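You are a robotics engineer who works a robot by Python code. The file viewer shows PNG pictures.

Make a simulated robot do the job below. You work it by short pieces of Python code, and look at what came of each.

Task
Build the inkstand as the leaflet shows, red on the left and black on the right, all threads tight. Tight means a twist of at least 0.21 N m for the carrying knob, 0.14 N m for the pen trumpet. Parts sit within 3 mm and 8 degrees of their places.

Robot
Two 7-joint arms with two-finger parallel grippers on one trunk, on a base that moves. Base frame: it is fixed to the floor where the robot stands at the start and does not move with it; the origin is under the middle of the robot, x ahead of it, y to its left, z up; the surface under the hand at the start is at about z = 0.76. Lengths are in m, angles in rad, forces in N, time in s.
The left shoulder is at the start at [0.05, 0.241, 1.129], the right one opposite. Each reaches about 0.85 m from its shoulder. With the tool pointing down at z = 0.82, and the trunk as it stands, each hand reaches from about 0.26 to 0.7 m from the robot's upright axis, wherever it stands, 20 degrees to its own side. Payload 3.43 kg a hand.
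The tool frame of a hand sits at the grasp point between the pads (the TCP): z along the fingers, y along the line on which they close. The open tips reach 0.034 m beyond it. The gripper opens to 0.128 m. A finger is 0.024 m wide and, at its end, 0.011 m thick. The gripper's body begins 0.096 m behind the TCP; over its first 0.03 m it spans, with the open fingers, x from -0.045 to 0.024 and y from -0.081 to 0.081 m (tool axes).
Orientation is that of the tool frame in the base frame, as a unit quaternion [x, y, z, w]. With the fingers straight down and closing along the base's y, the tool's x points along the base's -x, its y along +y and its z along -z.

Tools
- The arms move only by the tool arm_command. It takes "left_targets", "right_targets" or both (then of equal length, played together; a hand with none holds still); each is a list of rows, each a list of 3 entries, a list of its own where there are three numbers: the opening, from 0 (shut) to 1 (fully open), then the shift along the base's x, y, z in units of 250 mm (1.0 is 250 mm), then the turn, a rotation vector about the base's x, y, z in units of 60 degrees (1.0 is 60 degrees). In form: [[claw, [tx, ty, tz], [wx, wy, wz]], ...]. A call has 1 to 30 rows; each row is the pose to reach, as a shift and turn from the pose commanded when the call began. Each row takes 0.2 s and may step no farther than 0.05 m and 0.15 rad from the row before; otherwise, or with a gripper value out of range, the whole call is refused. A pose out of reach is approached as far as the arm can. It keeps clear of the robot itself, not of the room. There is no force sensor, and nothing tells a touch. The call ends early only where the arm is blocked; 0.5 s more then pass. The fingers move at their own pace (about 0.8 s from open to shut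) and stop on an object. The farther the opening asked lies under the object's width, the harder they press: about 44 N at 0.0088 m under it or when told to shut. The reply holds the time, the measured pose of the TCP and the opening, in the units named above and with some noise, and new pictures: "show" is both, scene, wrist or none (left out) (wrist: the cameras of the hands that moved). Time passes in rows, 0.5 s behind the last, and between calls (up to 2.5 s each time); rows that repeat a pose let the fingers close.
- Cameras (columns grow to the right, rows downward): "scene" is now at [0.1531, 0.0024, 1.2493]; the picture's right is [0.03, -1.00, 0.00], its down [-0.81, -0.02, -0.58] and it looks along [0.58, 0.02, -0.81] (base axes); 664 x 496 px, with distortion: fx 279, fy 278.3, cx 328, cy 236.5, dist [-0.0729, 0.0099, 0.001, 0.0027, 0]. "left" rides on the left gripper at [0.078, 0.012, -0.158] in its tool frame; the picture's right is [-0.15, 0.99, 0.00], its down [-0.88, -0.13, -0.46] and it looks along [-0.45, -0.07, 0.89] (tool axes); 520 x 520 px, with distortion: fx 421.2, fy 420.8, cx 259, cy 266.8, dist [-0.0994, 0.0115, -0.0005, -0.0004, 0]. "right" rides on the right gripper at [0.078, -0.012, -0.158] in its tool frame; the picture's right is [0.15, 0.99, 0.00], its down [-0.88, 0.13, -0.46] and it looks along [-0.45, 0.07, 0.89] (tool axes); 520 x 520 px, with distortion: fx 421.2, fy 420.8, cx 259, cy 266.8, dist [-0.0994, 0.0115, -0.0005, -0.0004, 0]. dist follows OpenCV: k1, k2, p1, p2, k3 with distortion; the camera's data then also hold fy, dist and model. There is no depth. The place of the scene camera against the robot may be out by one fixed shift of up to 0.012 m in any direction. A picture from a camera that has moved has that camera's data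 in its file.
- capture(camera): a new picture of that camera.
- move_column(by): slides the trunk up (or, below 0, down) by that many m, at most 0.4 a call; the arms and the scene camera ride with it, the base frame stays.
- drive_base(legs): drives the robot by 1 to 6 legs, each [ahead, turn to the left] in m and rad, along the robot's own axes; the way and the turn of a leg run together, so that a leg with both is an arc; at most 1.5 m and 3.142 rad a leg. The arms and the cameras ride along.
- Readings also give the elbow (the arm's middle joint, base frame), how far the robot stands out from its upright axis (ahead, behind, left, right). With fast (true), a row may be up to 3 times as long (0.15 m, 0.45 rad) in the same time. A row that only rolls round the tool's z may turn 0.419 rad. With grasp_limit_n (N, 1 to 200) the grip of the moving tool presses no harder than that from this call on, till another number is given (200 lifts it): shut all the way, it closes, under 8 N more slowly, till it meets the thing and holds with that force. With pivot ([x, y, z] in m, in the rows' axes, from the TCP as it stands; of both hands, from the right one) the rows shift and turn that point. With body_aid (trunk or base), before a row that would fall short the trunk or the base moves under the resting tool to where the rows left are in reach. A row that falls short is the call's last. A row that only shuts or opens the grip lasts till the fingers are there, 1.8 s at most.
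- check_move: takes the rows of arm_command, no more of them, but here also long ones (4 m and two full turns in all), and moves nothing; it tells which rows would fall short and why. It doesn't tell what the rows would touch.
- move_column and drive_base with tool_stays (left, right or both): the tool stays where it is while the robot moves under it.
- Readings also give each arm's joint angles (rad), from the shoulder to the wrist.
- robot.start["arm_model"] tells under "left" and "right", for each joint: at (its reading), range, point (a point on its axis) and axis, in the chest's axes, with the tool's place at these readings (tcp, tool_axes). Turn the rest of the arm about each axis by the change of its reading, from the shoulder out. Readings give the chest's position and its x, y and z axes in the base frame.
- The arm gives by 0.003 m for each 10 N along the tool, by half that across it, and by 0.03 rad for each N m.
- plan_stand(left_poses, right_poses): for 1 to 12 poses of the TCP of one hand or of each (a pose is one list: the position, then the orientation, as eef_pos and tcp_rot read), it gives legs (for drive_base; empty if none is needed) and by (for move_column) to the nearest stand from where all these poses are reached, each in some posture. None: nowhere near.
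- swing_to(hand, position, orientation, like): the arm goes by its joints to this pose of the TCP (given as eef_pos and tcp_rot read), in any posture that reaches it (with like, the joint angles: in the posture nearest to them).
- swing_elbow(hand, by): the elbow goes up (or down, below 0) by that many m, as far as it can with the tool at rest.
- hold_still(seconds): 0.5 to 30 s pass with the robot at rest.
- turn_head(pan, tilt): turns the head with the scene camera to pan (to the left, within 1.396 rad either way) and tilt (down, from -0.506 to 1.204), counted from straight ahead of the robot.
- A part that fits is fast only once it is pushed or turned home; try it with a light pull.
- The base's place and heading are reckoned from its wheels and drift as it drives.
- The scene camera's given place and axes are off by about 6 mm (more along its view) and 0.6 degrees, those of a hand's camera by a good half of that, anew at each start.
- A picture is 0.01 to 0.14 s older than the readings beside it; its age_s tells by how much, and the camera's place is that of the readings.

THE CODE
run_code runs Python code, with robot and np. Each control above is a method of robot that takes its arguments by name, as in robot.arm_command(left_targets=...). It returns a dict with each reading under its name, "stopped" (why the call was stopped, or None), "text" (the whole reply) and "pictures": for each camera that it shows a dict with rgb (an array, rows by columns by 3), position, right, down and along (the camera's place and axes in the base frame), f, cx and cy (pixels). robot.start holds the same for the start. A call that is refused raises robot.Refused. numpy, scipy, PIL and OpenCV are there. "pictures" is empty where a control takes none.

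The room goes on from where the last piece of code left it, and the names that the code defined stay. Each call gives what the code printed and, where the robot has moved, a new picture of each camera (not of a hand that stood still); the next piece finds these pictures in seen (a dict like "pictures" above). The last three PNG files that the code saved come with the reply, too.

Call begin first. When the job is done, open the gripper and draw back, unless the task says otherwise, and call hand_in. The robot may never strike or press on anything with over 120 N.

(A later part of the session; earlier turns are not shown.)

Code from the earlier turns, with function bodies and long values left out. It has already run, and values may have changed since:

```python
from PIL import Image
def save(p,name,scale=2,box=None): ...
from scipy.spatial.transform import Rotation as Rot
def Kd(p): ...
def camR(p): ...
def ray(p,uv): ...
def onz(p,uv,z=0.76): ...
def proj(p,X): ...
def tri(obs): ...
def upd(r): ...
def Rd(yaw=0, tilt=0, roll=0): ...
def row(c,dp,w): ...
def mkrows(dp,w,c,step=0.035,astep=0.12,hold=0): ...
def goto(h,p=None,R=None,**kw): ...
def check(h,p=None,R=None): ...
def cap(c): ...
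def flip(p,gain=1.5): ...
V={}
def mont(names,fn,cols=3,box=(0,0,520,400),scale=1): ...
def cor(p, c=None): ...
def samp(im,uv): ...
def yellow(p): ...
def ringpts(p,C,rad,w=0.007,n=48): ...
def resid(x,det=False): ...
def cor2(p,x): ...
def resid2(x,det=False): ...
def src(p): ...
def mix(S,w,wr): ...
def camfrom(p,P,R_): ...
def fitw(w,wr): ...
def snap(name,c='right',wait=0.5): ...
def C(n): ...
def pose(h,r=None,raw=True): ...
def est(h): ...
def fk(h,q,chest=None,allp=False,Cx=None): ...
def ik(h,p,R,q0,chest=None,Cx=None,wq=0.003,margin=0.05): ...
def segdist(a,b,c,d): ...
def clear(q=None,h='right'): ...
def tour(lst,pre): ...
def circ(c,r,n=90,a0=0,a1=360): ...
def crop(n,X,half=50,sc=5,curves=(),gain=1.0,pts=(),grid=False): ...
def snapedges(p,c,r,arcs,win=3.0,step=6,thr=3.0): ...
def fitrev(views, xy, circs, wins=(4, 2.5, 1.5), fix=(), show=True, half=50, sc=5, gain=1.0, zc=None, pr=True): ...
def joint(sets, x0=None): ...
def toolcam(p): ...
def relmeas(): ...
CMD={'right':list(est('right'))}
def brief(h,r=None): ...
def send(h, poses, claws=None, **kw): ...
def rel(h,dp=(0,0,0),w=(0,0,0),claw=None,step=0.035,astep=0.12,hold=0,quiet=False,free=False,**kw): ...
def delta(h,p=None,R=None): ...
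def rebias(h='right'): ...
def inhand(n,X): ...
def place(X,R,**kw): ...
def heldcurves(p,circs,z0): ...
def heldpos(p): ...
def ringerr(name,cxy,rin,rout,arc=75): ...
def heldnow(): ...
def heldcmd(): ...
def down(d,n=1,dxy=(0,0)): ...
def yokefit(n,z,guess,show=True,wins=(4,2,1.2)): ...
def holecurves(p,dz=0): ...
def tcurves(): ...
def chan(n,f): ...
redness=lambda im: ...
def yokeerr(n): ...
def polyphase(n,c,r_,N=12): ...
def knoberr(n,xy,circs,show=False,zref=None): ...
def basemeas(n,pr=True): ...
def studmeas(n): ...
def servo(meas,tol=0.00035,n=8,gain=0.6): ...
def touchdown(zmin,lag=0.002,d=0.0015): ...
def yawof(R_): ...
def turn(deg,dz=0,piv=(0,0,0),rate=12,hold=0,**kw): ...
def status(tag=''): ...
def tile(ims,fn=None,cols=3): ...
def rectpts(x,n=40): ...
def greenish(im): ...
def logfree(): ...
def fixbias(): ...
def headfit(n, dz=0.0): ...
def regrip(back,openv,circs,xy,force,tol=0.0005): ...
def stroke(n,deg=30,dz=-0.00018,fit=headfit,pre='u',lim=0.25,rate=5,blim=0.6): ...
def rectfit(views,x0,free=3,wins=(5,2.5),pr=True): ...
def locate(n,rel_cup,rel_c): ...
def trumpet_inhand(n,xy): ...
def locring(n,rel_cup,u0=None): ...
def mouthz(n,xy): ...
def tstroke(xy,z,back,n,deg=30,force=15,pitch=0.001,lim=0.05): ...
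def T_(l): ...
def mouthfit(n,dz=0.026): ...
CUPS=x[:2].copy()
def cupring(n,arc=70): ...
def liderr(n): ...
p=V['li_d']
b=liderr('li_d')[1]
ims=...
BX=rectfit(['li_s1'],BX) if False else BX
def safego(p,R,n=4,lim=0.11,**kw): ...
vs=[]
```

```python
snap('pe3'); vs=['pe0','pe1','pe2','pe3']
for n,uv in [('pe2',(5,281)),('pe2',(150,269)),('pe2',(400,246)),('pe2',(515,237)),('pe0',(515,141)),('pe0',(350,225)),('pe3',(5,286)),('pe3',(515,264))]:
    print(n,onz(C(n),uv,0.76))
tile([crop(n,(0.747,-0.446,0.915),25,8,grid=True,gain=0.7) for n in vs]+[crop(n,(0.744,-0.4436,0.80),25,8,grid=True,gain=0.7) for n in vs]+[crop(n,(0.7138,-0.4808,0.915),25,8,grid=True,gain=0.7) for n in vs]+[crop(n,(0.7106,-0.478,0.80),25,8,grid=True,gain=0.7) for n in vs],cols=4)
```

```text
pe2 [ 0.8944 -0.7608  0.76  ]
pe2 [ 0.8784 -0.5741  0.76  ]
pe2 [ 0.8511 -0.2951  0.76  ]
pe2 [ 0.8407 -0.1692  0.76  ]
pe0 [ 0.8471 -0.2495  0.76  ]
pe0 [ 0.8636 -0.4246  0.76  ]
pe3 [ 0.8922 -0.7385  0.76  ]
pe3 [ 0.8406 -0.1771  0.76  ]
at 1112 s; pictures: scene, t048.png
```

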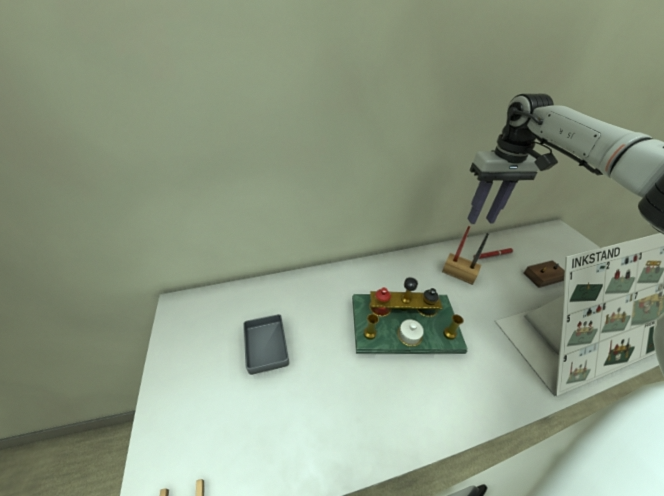

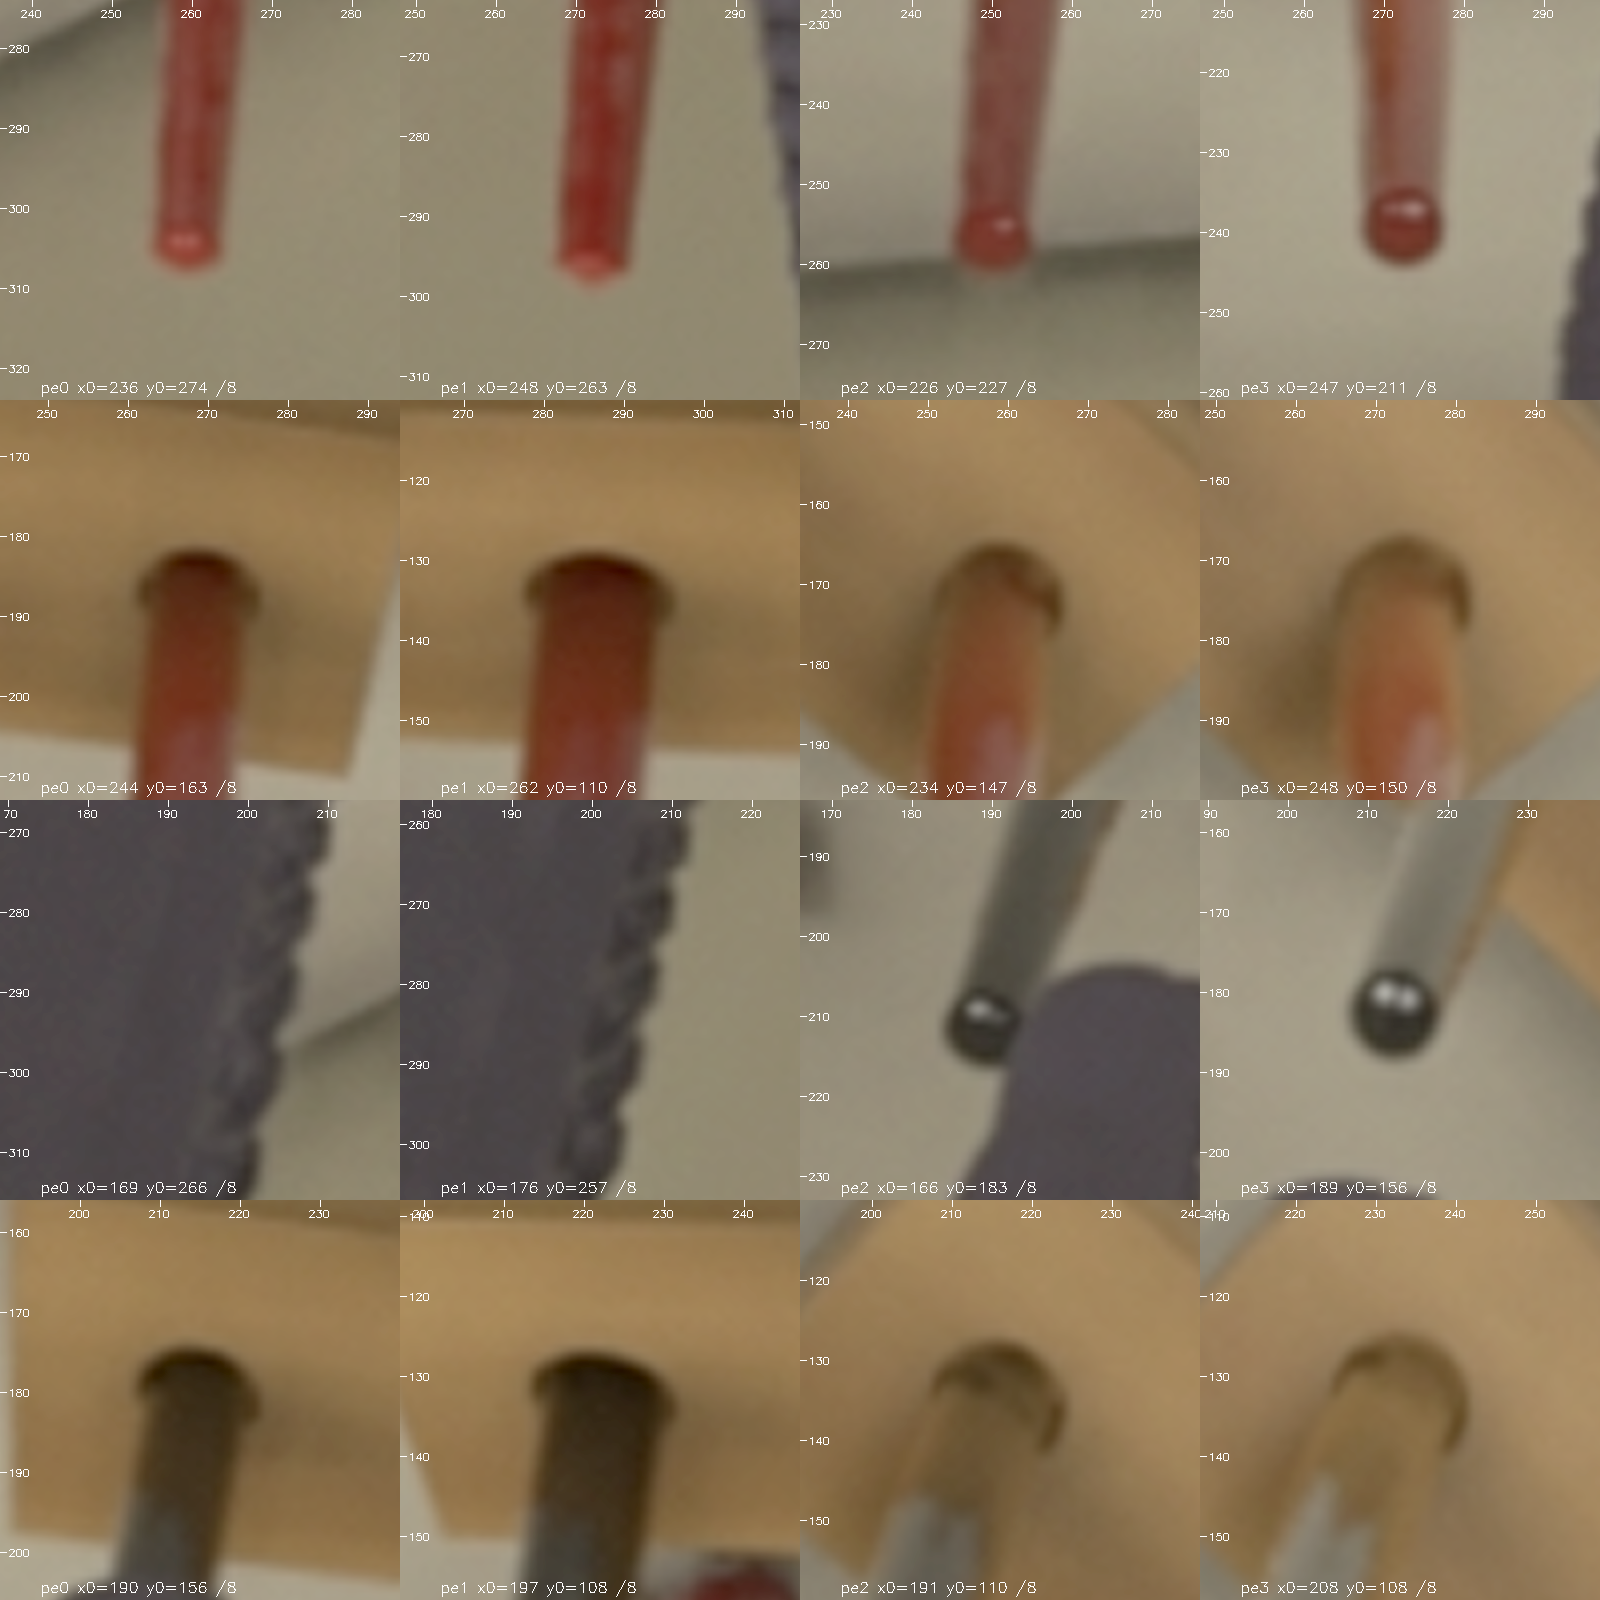

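```python
RT=T_([('pe0',(259.3,304.8)),('pe1',(272.1,296.2)),('pe2',(250,256.6)),('pe3',(272.4,239.3))])
RH=T_([('pe0',(268.8,187.8)),('pe1',(286.8,134.6)),('pe2',(258.5,172.8)),('pe3',(273.2,175.5))])
KT=T_([('pe2',(189.2,211.3)),('pe3',(213.3,182.5))])
KH=T_([('pe0',(214.8,180.6)),('pe1',(222.4,132.6)),('pe2',(215.8,135.5)),('pe3',(232.8,133.2))])
# width profile of red pen in pe1
from scipy.ndimage import map_coordinates
def penprof(n,A,B,zs,red=True,w=14):
    p=C(n); im=p['rgb'].astype(float); f=(im[...,0]-im[...,1])/(im.sum(2)+1) if red else -im.sum(2)
    out=[]
    for z in zs:
        X=A+(B-A)*(z-A[2])/(B[2]-A[2]); u=proj(p,X); t=proj(p,X+(B-A)*0.01)-u; t/=np.linalg.norm(t); nn=np.array([t[1],-t[0]])
        s=np.arange(-w,w+.01,0.25); pr=map_coordinates(f,[u[1]+s*nn[1],u[0]+s*nn[0]],order=1); g=np.gradient(pr)
        a=s[np.argmax(g*(s<0))]; b=s[np.argmin(g*(s>0))]
        d=np.dot(X-p['position'],p['along']); out.append((z,(b-a)*d/p['f']*1000,(a+b)/2*d/p['f']*1000))
    return np.array(out)
print(np.round(penprof('pe1',RH,RT,np.arange(0.805,0.92,0.01)),3))
tile([crop('pe1',(280,210),110,5,gain=0.7)])
```

```text
[ 0.7466 -0.4462  0.9205] [array([0.4, 0.5]), array([-0.4, -0.4]), array([ 0.2, -0.3]), array([-0.2,  0. ])]
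[ 0.7445 -0.444   0.7996] [array([0.5, 0.2]), array([-0.1,  0.1]), array([ 0. , -0.5]), array([-0.3,  0. ])]
[ 0.7127 -0.4805  0.9214] [array([0.2, 0.1]), array([-0.2, -0.1])]
[ 0.7105 -0.4779  0.8001] [array([ 0.3, -0.1]), array([-0.3,  0.1]), array([-0.1, -0.1]), array([0. , 0.2])]
[[ 0.805 10.093  0.18 ]
 [ 0.815  9.107 -0.089]
 [ 0.825  9.73  -0.265]
 [ 0.835 10.34   0.088]
 [ 0.845  9.027  0.347]
 [ 0.855  8.941  0.516]
 [ 0.865  8.344  0.255]
 [ 0.875  7.419  0.169]
 [ 0.885  7.179  0.25 ]
 [ 0.895  6.612  0.331]
 [ 0.905  5.891  0.164]
 [ 0.915  5.021  0.081]]
at 1112 s; pictures: t049.png
```

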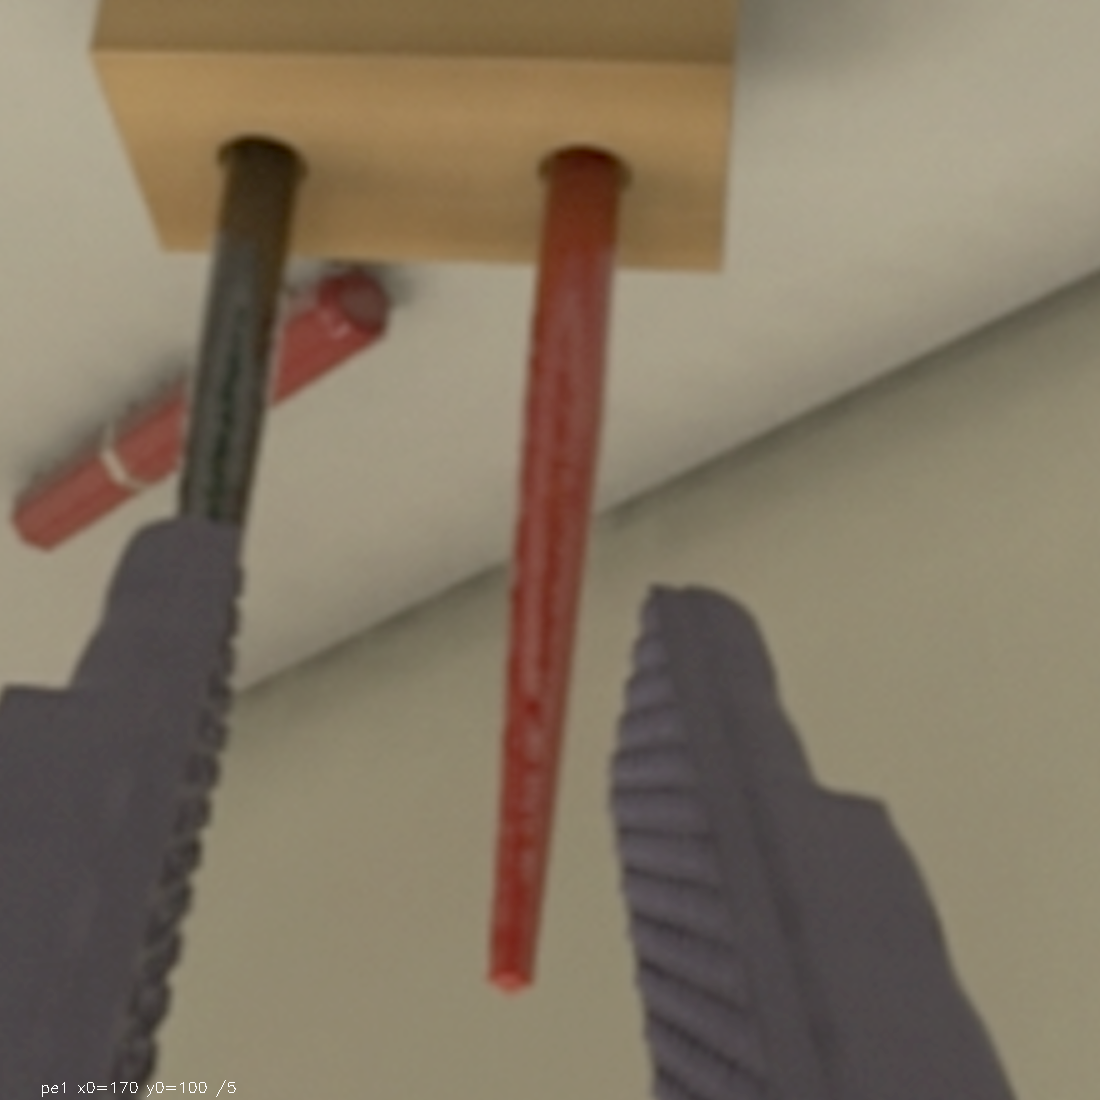

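```python
safego((0.63,-0.34,1.01),Rd(-15),n=2)
turn(-150,rate=15); print(clear()); turn(-115,rate=15); status(); print(clear())
RG=np.array([0.745,-0.4445])
check('right',(RG[0],RG[1],0.98),Rd(40)); check('right',(RG[0],RG[1],0.862),Rd(40))
```

```text
r t 1114.8 [ 0.6308 -0.3388  1.0093] ypr -14.8 0.1 -0.2 err mm [ 0.8  1.2 -0.7] deg [-0.21  0.    0.24] gap 0.0386 q [1.562, 1.616, -1.463, 1.719, -1.559, 1.67, -2.342] 
   clear ([np.float64(0.229), np.float64(0.202), np.float64(0.178)], array([ 0.3652, -0.4754,  1.2162]))
([np.float64(0.23), np.float64(0.204), np.float64(0.179)], array([ 0.366 , -0.475 ,  1.2179]))
 yaw 80.0 tcp [ 0.6319 -0.3387  1.0102] lag mm [1.9 1.3 0.2] deg [0.04 0.04 0.03] gap 0.0386 q7 2.283
([np.float64(0.231), np.float64(0.204), np.float64(0.179)], array([ 0.3659, -0.475 ,  1.2191]))
every row is in reach
every row is in reach
at 1119 s; pictures: scene, right
```

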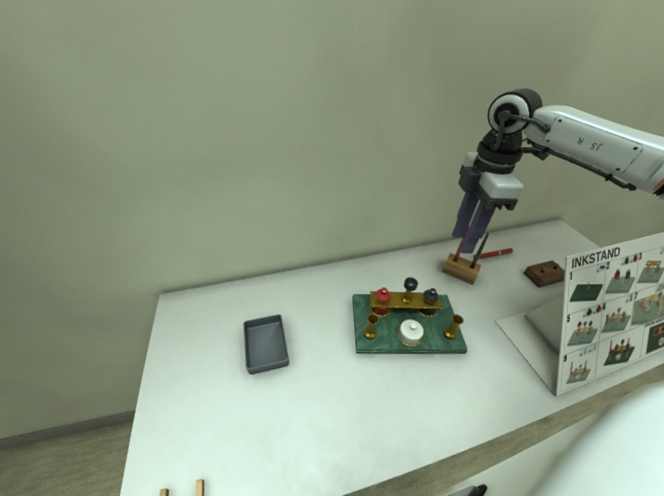

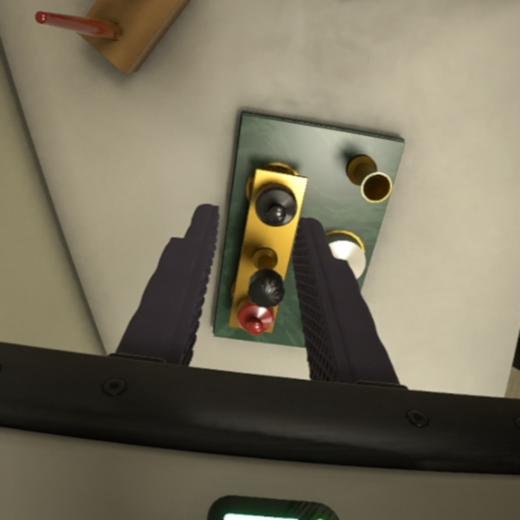

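```python
safego((RG[0],RG[1],0.975),Rd(42),n=3,claw=0.26)
snap('pr0'); p=V['pr0']; status()
axis=lambda p,a,b:[p['P']+p['R'].apply([0,0,t]) for t in np.linspace(a,b,30)]
tile([crop('pr0',(0.745,-0.445,0.88),90,5,[np.array([RT,RH,KT,KH]),np.array(axis(p,0,0.175))],gain=0.7,grid=True)])
```

```text
r t 1121.8 [ 0.7461 -0.4418  0.9756] ypr 42.3 0.3 0.5 err mm [1.1 2.7 0.6] deg [0.55 0.08 0.3 ] gap 0.0329 q [1.339, 1.279, -1.206, 0.827, -1.707, 1.632, 2.375] 
   clear ([np.float64(0.178), np.float64(0.173), np.float64(0.248)], array([ 0.4472, -0.4157,  1.1964]))
 yaw 42.0 tcp [ 0.7467 -0.4417  0.9746] lag mm [ 1.7  2.8 -0.4] deg [-0.07  0.16  0.31] gap 0.0329 q7 2.381
at 1122 s; pictures: scene, right, t050.png
```

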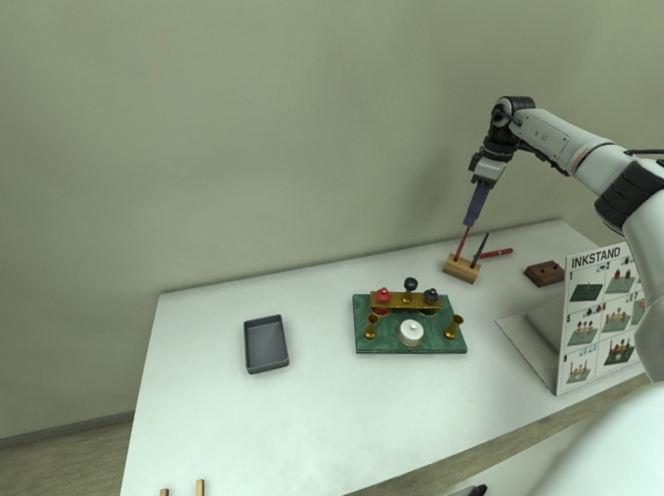

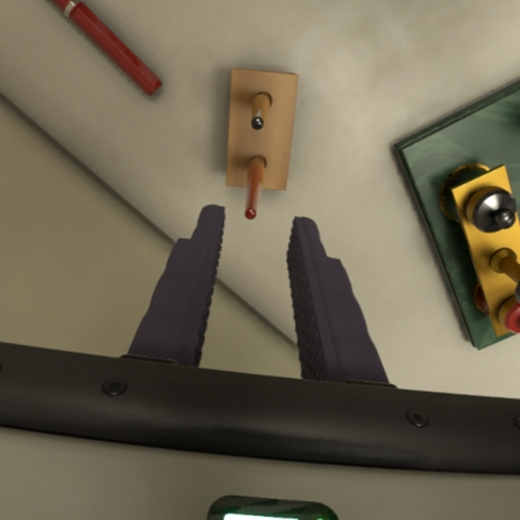

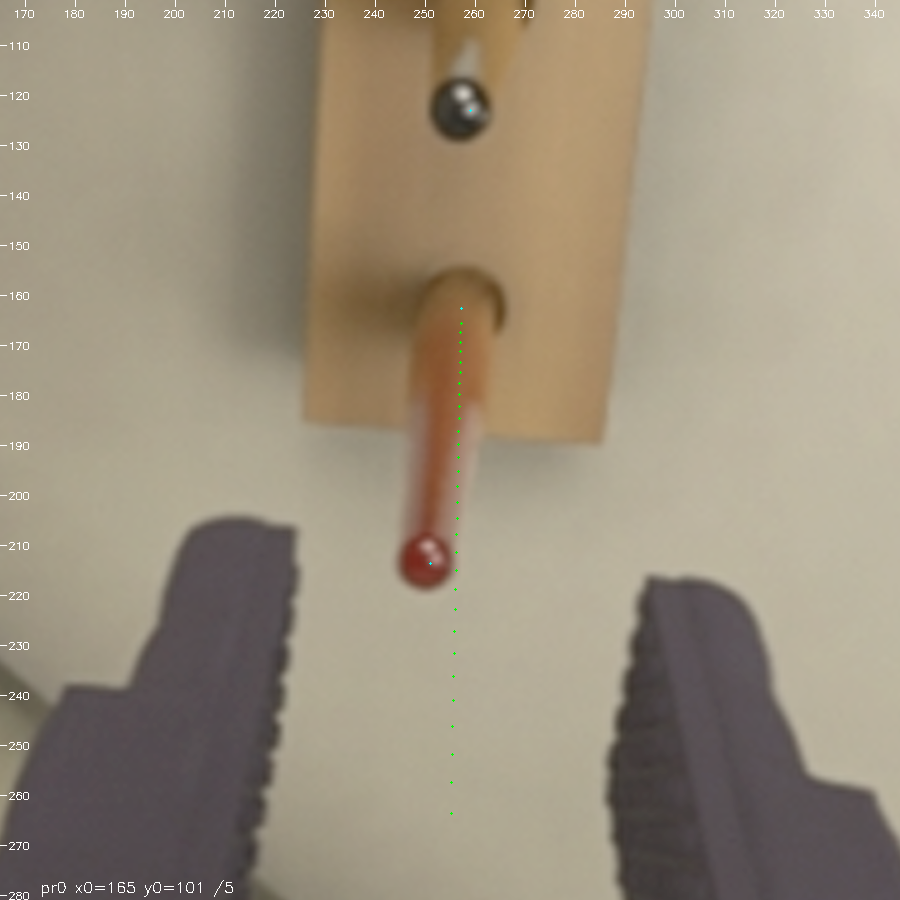

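```python
safego((RG[0]-0.001,RG[1]-0.002,0.92),Rd(42),n=2,step=0.015)
safego((RG[0]-0.001,RG[1]-0.002,0.864),Rd(42),n=3,step=0.01)
def trim(xy,n=3,tol=0.0006):
    for i in range(n):
        upd(robot.hold_still(seconds=0.5)); P,_=est('right'); e=np.array(xy)-P[:2]; print('  err mm',np.round(e*1000,1))
        if np.linalg.norm(e)<tol: break
        rel('right',(0.7*e[0],0.7*e[1],0),quiet=True)
trim(RG)
snap('pr1'); p=V['pr1']; status()
tile([crop('pr1',(255,255),110,4,[np.array([RT,RH,KT,KH]),np.array(axis(p,-0.06,0.065))],gain=0.7,grid=True)])
```

```text
r t 1123.8 [ 0.7459 -0.4457  0.9199] ypr 42.3 -0.1 0.1 err mm [ 1.9  0.8 -0.1] deg [-0.03  0.16  0.27] gap 0.0329 q [1.208, 1.258, -1.222, 0.792, -1.651, 1.499, 2.36] 
   clear ([np.float64(0.164), np.float64(0.15), np.float64(0.248)], array([ 0.4487, -0.4125,  1.1802]))
r t 1126.2 [ 0.7454 -0.4451  0.8638] ypr 42.3 -0.2 0.1 err mm [ 1.4  1.4 -0.2] deg [-0.05  0.17  0.34] gap 0.0329 q [1.091, 1.199, -1.23, 0.707, -1.599, 1.375, 2.323] 
   clear ([np.float64(0.147), np.float64(0.127), np.float64(0.248)], array([ 0.4548, -0.4016,  1.1599]))
  err mm [-1.   0.6]
  err mm [0.1 0.3]
 yaw 42.0 tcp [ 0.7449 -0.4449  0.8643] lag mm [1.6 1.2 0.3] deg [-0.03  0.16  0.3 ] gap 0.0329 q7 2.327
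at 1128 s; pictures: scene, right, t051.png
```

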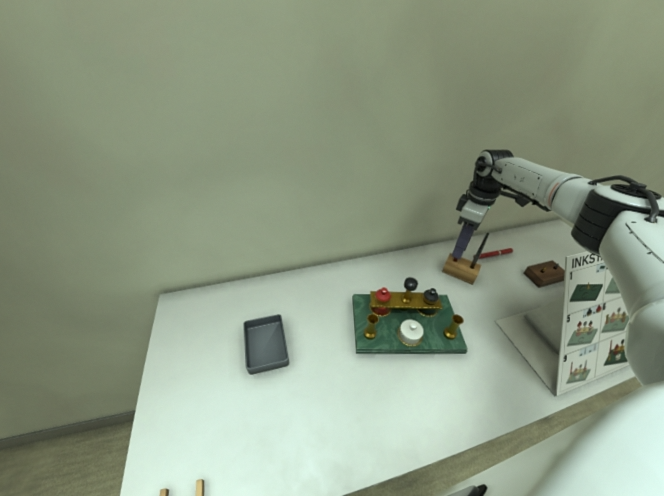

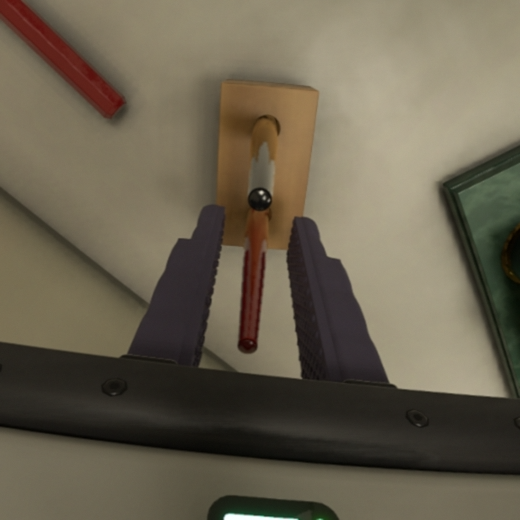

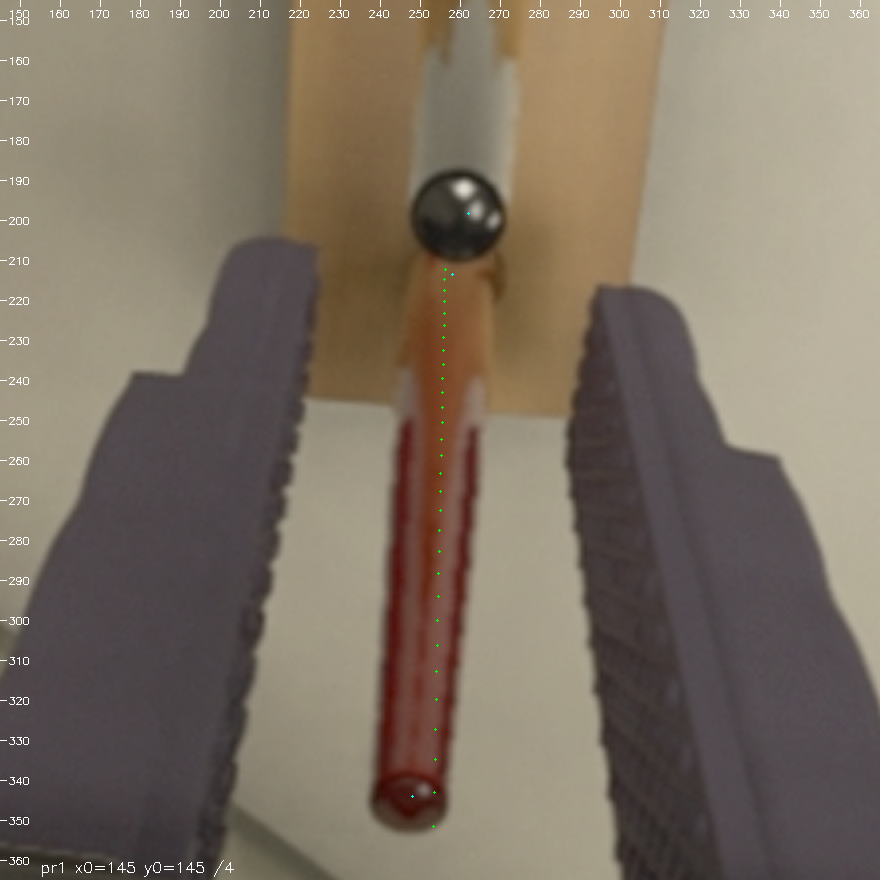

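```python
rel('right',claw=0.0,hold=3,grasp_limit_n=12)
snap('pr2'); status()
rel('right',(0,0,0.015),step=0.004); snap('pr3')
rel('right',(0,0,0.035),step=0.006); snap('pr4')
rel('right',(0,0,0.04),step=0.015); snap('pr5'); print(clear())
snap('pr5s','scene')
tile([crop(n,(255,235),130,3,[np.array([RH,KT,KH]),np.array(axis(V[n],-0.06,0.10))],gain=0.7) for n in ('pr2','pr3','pr4','pr5')],cols=2)
tile([crop(V['pr5s'],(465,235),50,8,gain=0.8)])
```

```text
r t 1130.7 [ 0.7449 -0.4448  0.8642] ypr 42.3 -0.1 0.1 err mm [1.6 1.3 0.2] deg [-0.03  0.16  0.3 ] gap 0.0108 q [1.089, 1.203, -1.23, 0.714, -1.597, 1.374, 2.327] 
 yaw 42.0 tcp [ 0.7449 -0.4448  0.8642] lag mm [1.6 1.3 0.2] deg [-0.03  0.16  0.3 ] gap 0.0108 q7 2.327
r t 1132.4 [ 0.7452 -0.4444  0.8795] ypr 42.3 -0.1 0.0 err mm [1.9 1.7 0.5] deg [-0.06  0.14  0.3 ] gap 0.0108 q [1.117, 1.225, -1.225, 0.749, -1.613, 1.407, 2.344] 
r t 1134.6 [ 0.7458 -0.4436  0.915 ] ypr 42.3 -0.1 0.1 err mm [2.5 2.5 1. ] deg [-0.01  0.11  0.26] gap 0.0108 q [1.187, 1.257, -1.211, 0.798, -1.649, 1.487, 2.367] 
r t 1136.0 [ 0.7452 -0.4456  0.9538] ypr 42.3 -0.1 0.1 err mm [ 1.9  0.4 -0.2] deg [-0.    0.16  0.29] gap 0.0108 q [1.272, 1.276, -1.192, 0.82, -1.696, 1.583, 2.37] 
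([np.float64(0.172), np.float64(0.163), np.float64(0.248)], array([ 0.4468, -0.4157,  1.1894]))
at 1137 s; pictures: scene, right, t052.png, t053.png
```

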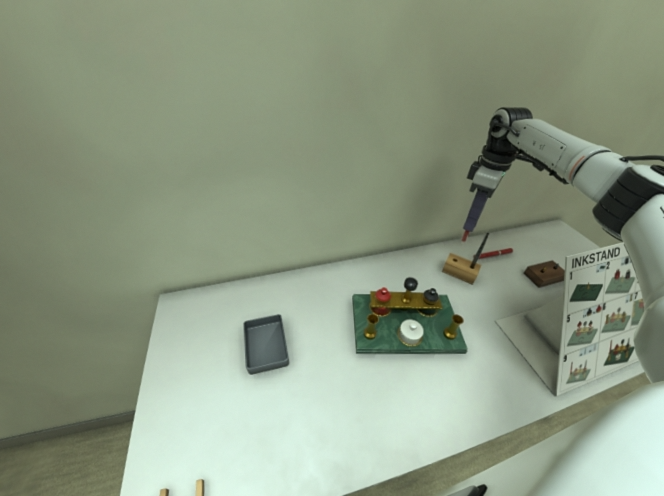

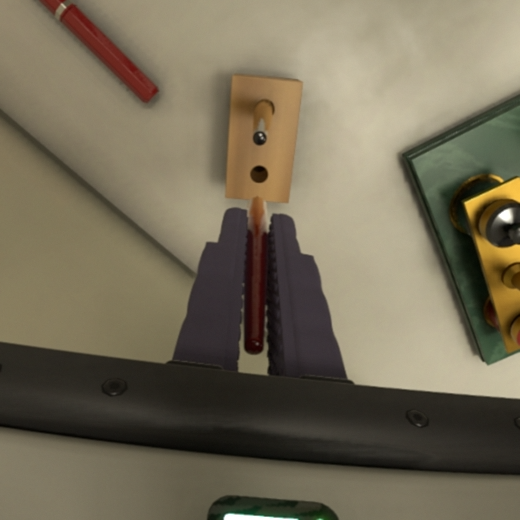

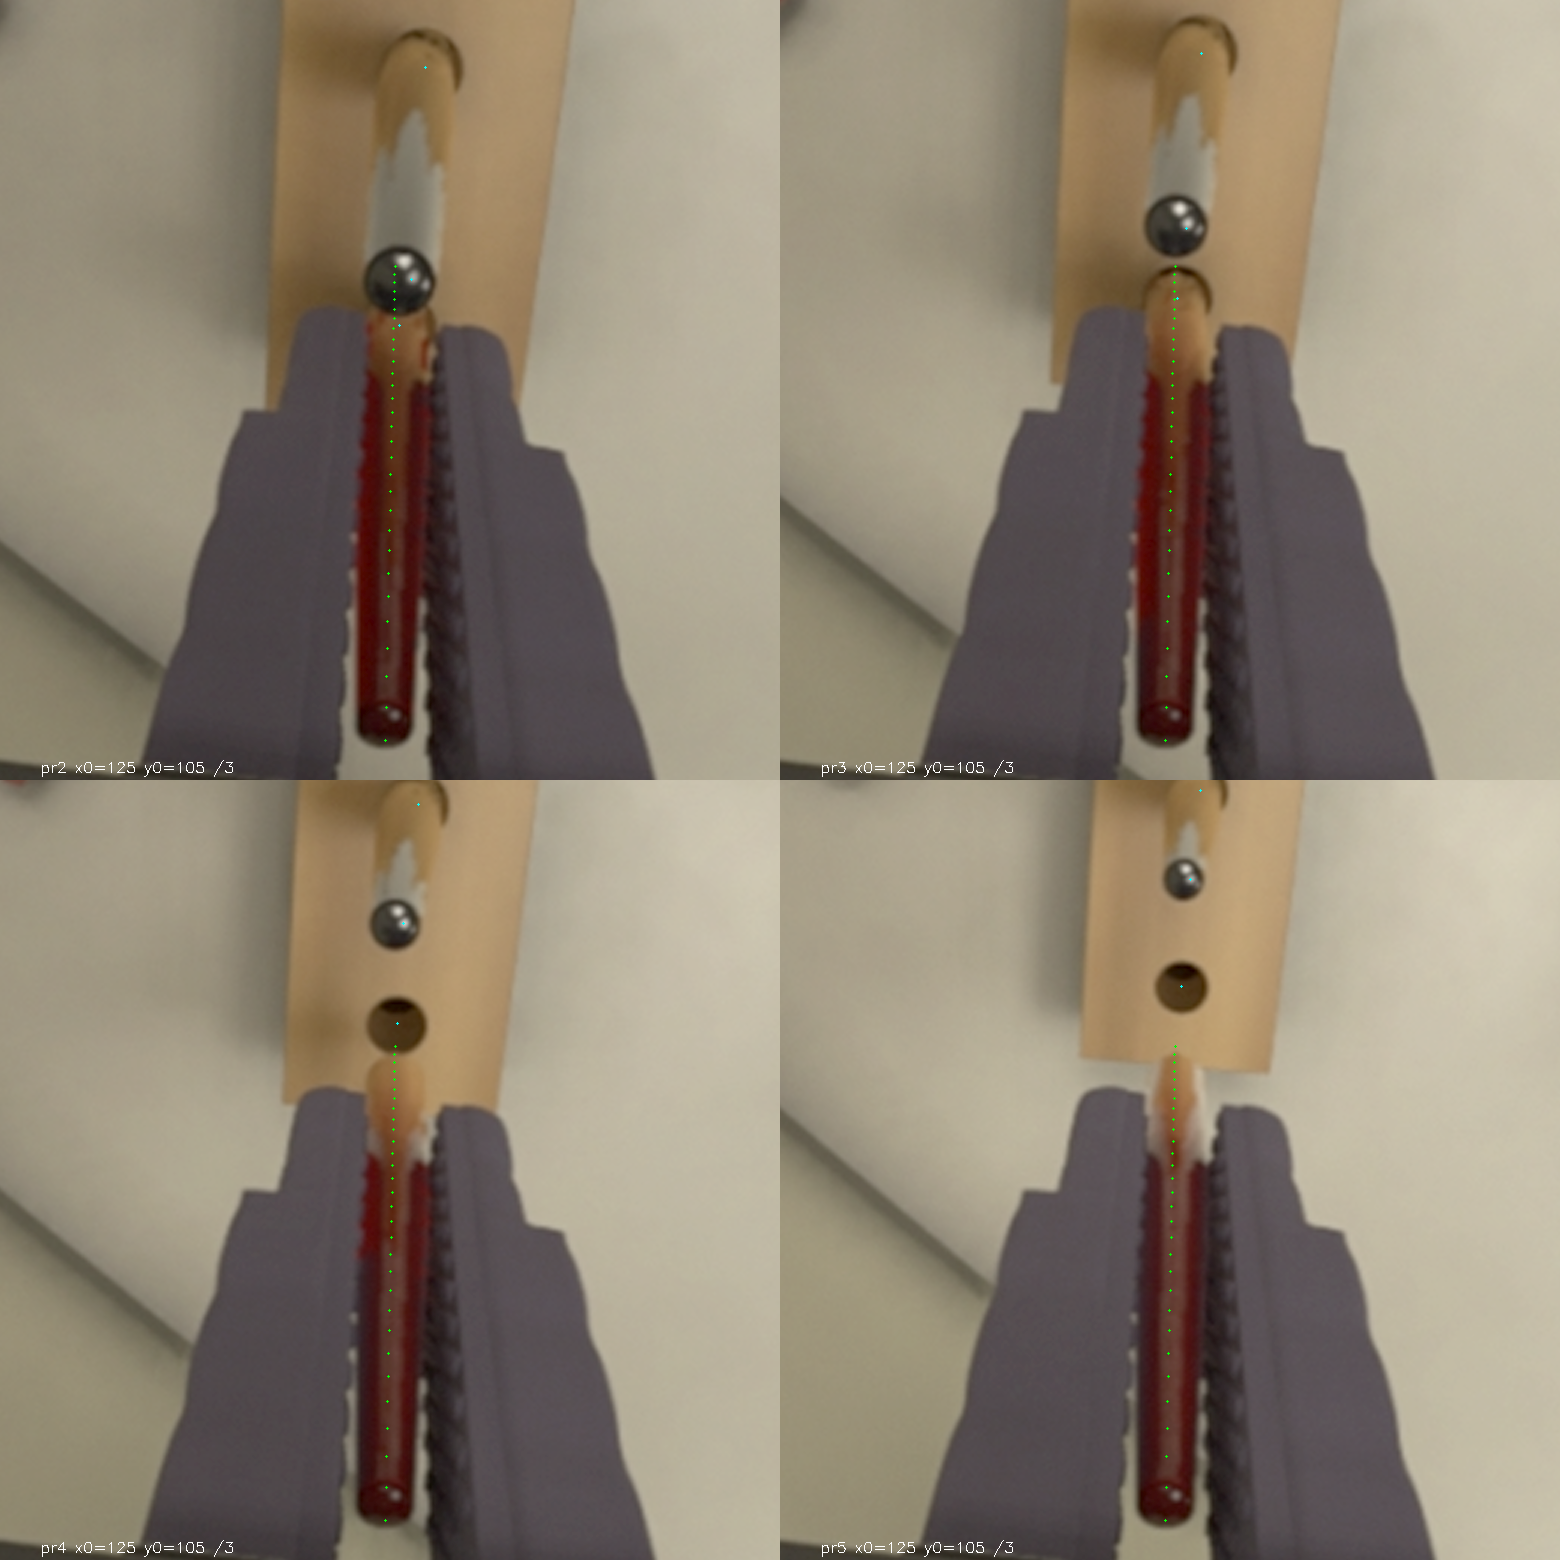

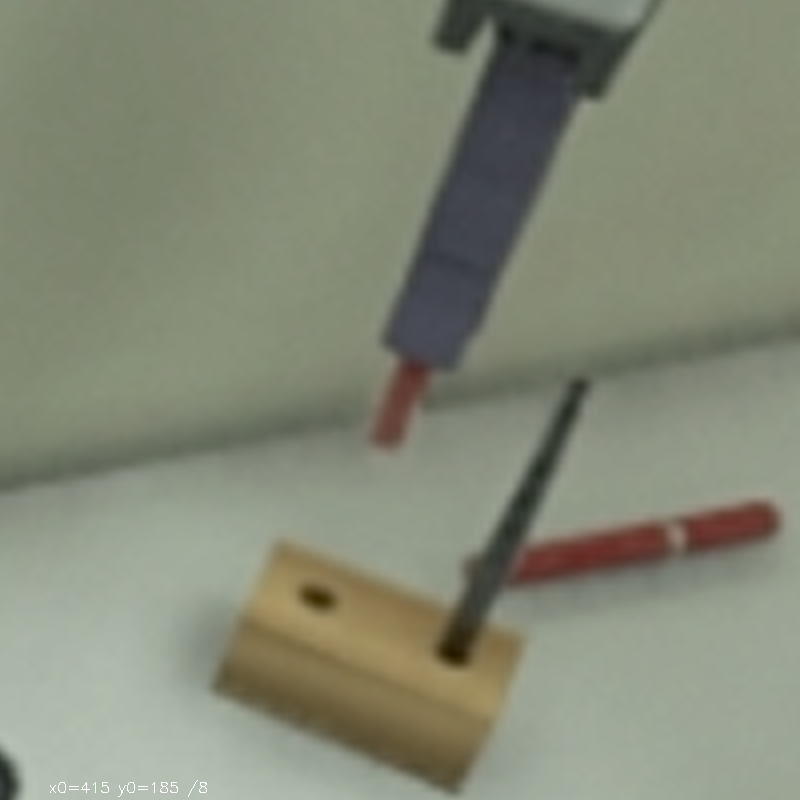

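```python
rel('right',(0,0,0.05),step=0.02,quiet=True)
check('right',(0.66,-0.30,1.03),Rd(95))
safego((0.66,-0.30,1.03),Rd(95),n=2)
turn(85,rate=12); status()
print(list(V.keys()))
snap('tmps','scene'); print(V['tmps']['position'])
```

```text
every row is in reach
r t 1140.5 [ 0.661  -0.2993  1.0288] ypr 95.0 -0.1 0.1 err mm [ 1.   0.7 -1.2] deg [-0.07  0.05  0.03] gap 0.0108 q [1.307, 1.452, -1.119, 1.627, -1.592, 1.763, 2.087] 
   clear ([np.float64(0.2), np.float64(0.196), np.float64(0.227)], array([ 0.4074, -0.4501,  1.2082]))
 yaw 180.0 tcp [ 0.662  -0.2988  1.0292] lag mm [ 2.   1.2 -0.8] deg [-0.17  0.05  0.36] gap 0.0108 q7 0.6
['a1', 'b0', 'b1', 'b2', 'b3', 'b4', 'b5', 'b6', 'tmp', 'back', 'back2', 'c0', 'c1', 'c2', 'c3', 'c4', 'd0', 'd1', 'e0', 'e1', 'e2', 'e3', 'e4', 'f0', 'f1', 'f2', 'f3', 'f4', 'f5', 'f6', 'g0', 'g1', 'g2', 'g3', 'h0', 'h1', 'h2', 'h3', 'j0', 'j1', 'i0', 'i1', 'i2', 'k0', 'k1', 'k2', 'k3', 'k4', 'k5', 'k6', 'k7', 'k8', 'k9', 'm0', 'n0', 'n1', 'n2', 'n3', 'n4', 't0', 't1', 't2', 't3', 't4', 't5', 't6', 't7', 't8', 'u', 'u0', 'u1', 'u2', 'u3', 'u4', 'u5', 'u6', 'u7', 'u8', 'u9', 'u10', 'u11', 'v', 'v0', 'v1', 'v2', 'v3', 'v4', 'v5', 'v6', 'v7', 'v8', 'v9', 'v10', 'v11', 'w', 'w0', 'w1', 'w2', 'w3', 'w4', 'w5', 'w6', 'w7', 'w8', 'w9', 'w10', 'w11', 'w12', 'w13', 'w14', 'w15', 'w16', 'w17', 'w18', 'w19', 'w20', 'w21', 'w22', 'w23', 'w24', 'w25', 'w26', 'w27', 'x0', 'y', 'y0', 'y1', 'y2', 'y3', 'y4', 'y5', 'y6', 'y7', 'y8', 'y9', 'y10', 'y11', 'y12', 'y13', 'y14', 'y15', 'o0', 'o1', 'o2', 'p0', 'p1', 'p2', 'p3', 'p4', 'q0', 'q1', 'q2', 'q3', 'q4', 'r0', 'r1', 'r2', 'r3', 'r4', 'r5', 'z', 'z0', 'z1', 'z2', 'z3', 'z4', 'z5', 'z6', 'z7', 'z8', 'open', 'd2', 'd3', 's0', 's1', 's2', 's3', 'z9', 'rt_open', 'rt_up', 'ld0', 'ld1', 'ld2', 'cu0', 'cu1',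 'cu2', 'cu3', 'cu_pre', 'cu_g', 'cu_l', 'cu_a', 'cu_b', 'cu_d', 'cu_s0', 'cu_s1', 'li0', 'li1', 'li2', 'li3', 'li_g', 'li_l0', 'li_l', 'li_a', 'li_d', 'li_s0', 'li_s1', 'pe0', 'pe1', 'pe2', 'pe3', 'pr0', 'pr1', 'pr2', 'pr3', 'pr4', 'pr5', 'pr5s']
[0.2407 0.0141 1.3567]
at 1143 s; pictures: scene, right
```

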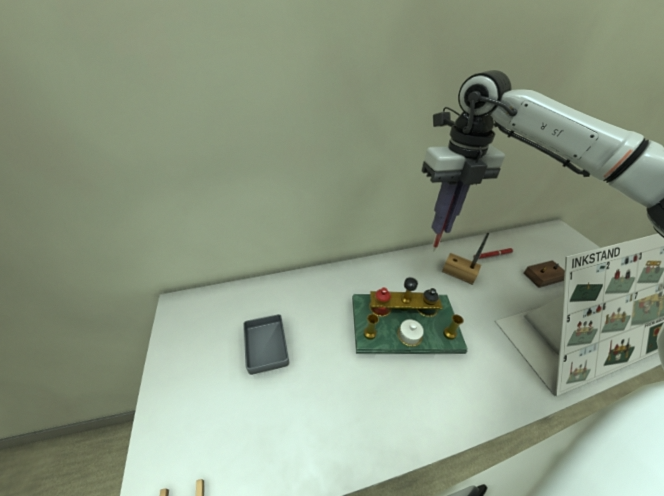

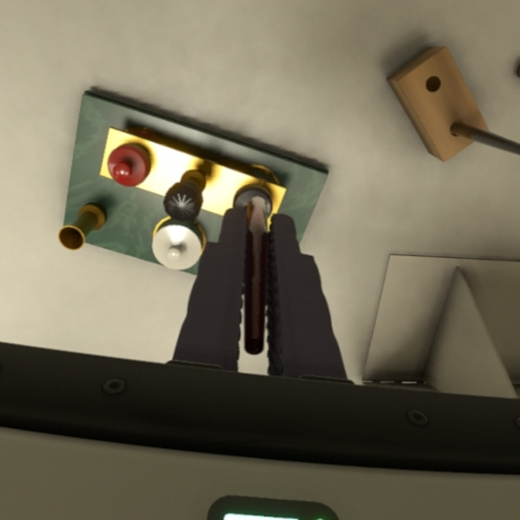

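```python
mont(['c0','c1','c2','c3','c4','d0','d1','b5','b6'],'m.png',cols=3)
tile([crop(V['tmps'],(440,240),30,10,gain=0.8),crop('tmps',(600,320),70,5,gain=0.8)[:600,:600]])
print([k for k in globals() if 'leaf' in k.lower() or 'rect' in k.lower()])
import glob; print(sorted(glob.glob('*.png'))[:100])
```

```text
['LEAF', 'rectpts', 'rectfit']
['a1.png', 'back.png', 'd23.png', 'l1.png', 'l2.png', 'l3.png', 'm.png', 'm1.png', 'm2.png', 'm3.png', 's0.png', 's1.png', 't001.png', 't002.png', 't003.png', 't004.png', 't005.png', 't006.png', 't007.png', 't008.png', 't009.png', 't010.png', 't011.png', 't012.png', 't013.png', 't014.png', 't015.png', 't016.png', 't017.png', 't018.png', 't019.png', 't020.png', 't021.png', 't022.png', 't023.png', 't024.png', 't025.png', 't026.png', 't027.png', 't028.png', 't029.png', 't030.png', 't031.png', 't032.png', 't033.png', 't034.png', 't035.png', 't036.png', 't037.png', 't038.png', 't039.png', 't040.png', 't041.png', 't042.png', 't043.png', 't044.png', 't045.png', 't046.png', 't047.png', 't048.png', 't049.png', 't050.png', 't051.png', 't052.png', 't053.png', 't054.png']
at 1143 s; pictures: m.png, t054.png
```

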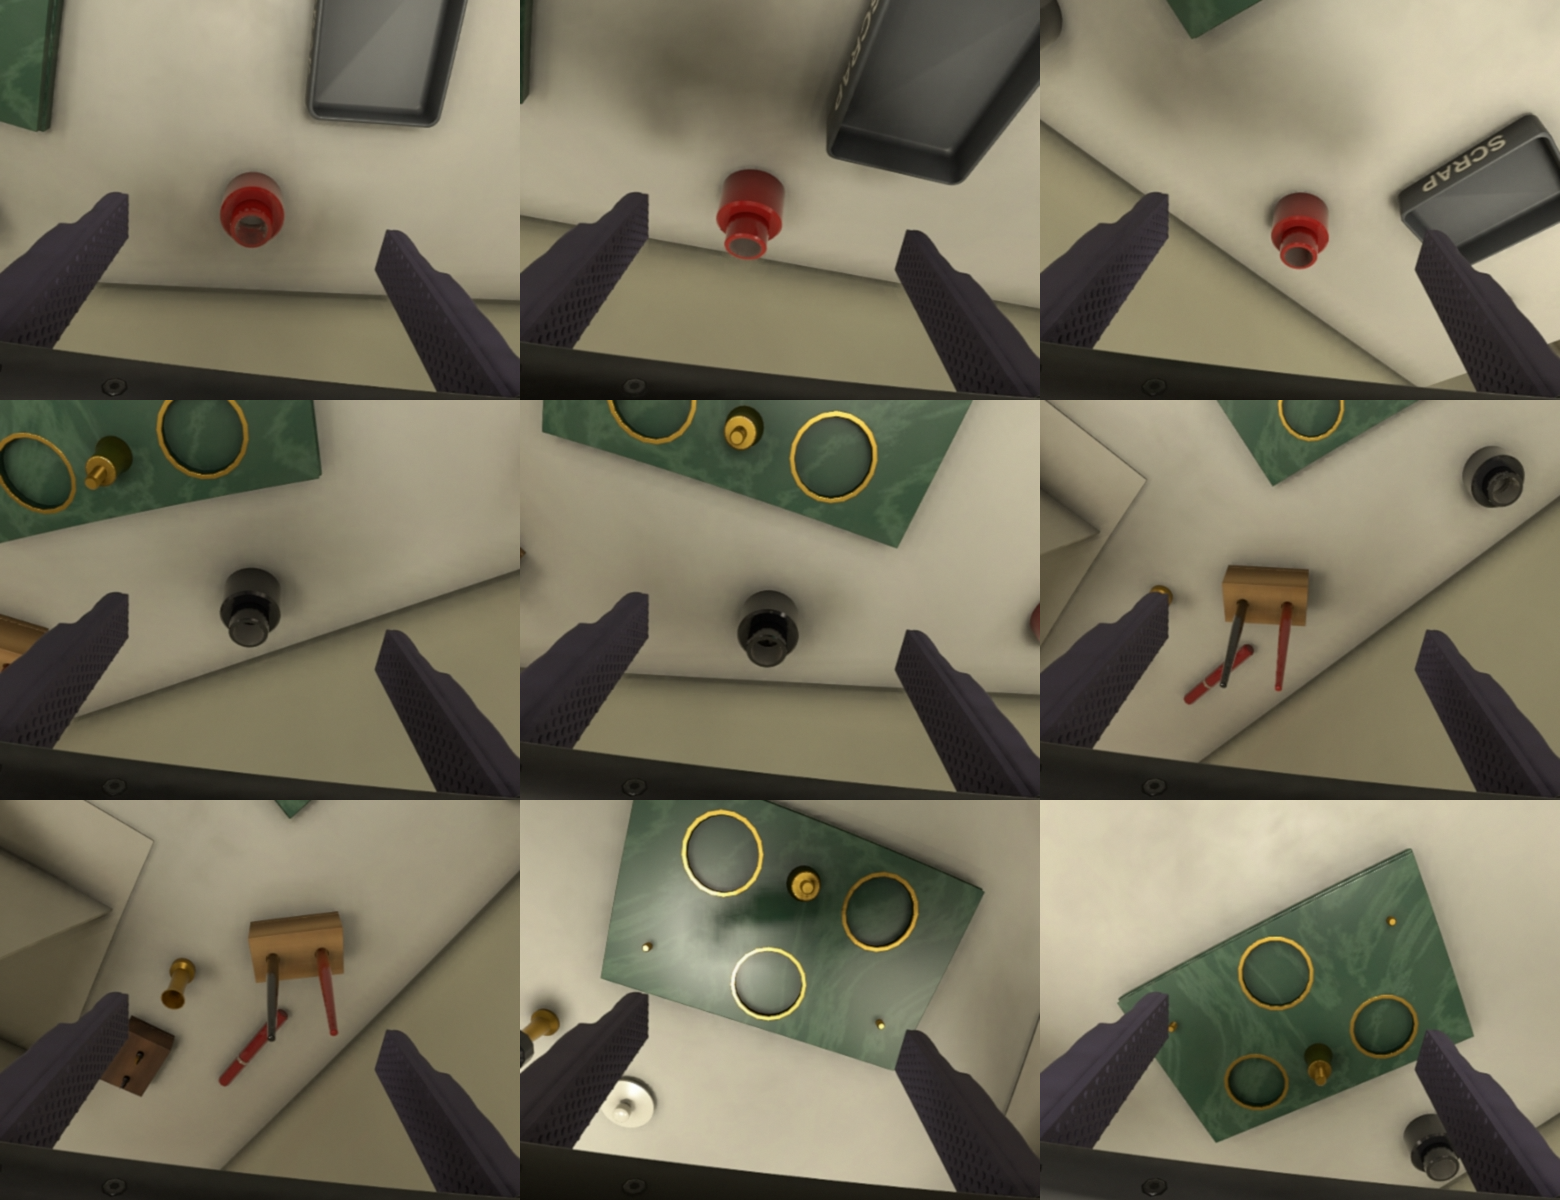

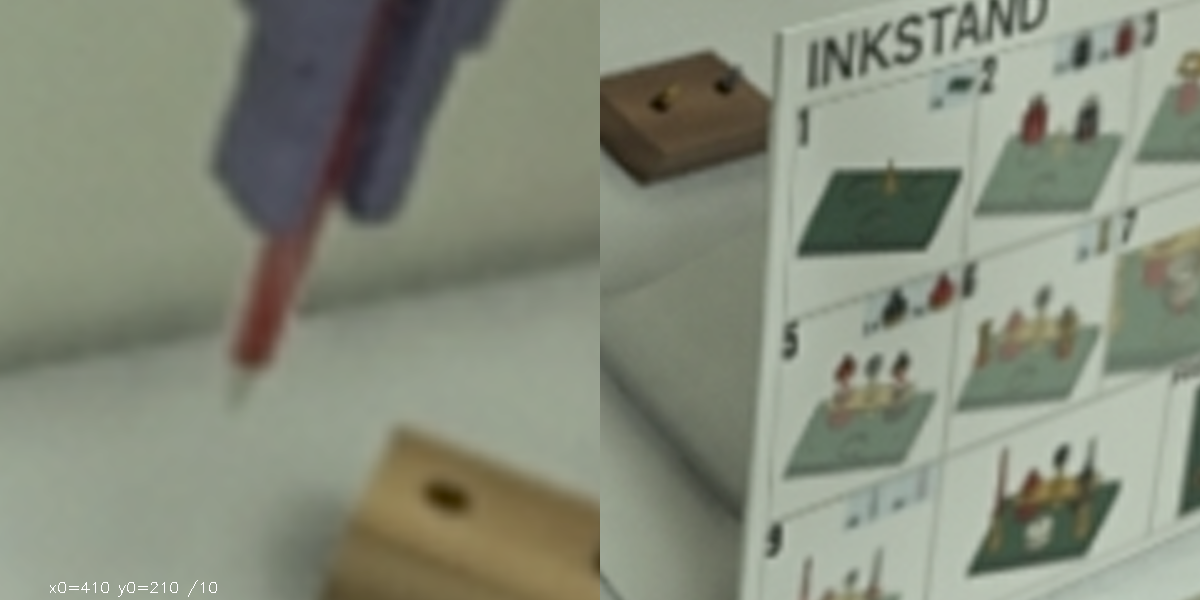

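View l3.png

```text
The path l3.png is not an absolute path, it should start with `/`. Maybe you meant /l3.png?
```

```python
for f in ['l1.png','l2.png','l3.png']:
    im=Image.open(f); print(f,im.size); im.save('re_'+f)
```

```text
l1.png (1560, 1560)
l2.png (1560, 1110)
l3.png (1560, 1110)
at 1143 s; pictures: re_l1.png, re_l2.png, re_l3.png
```

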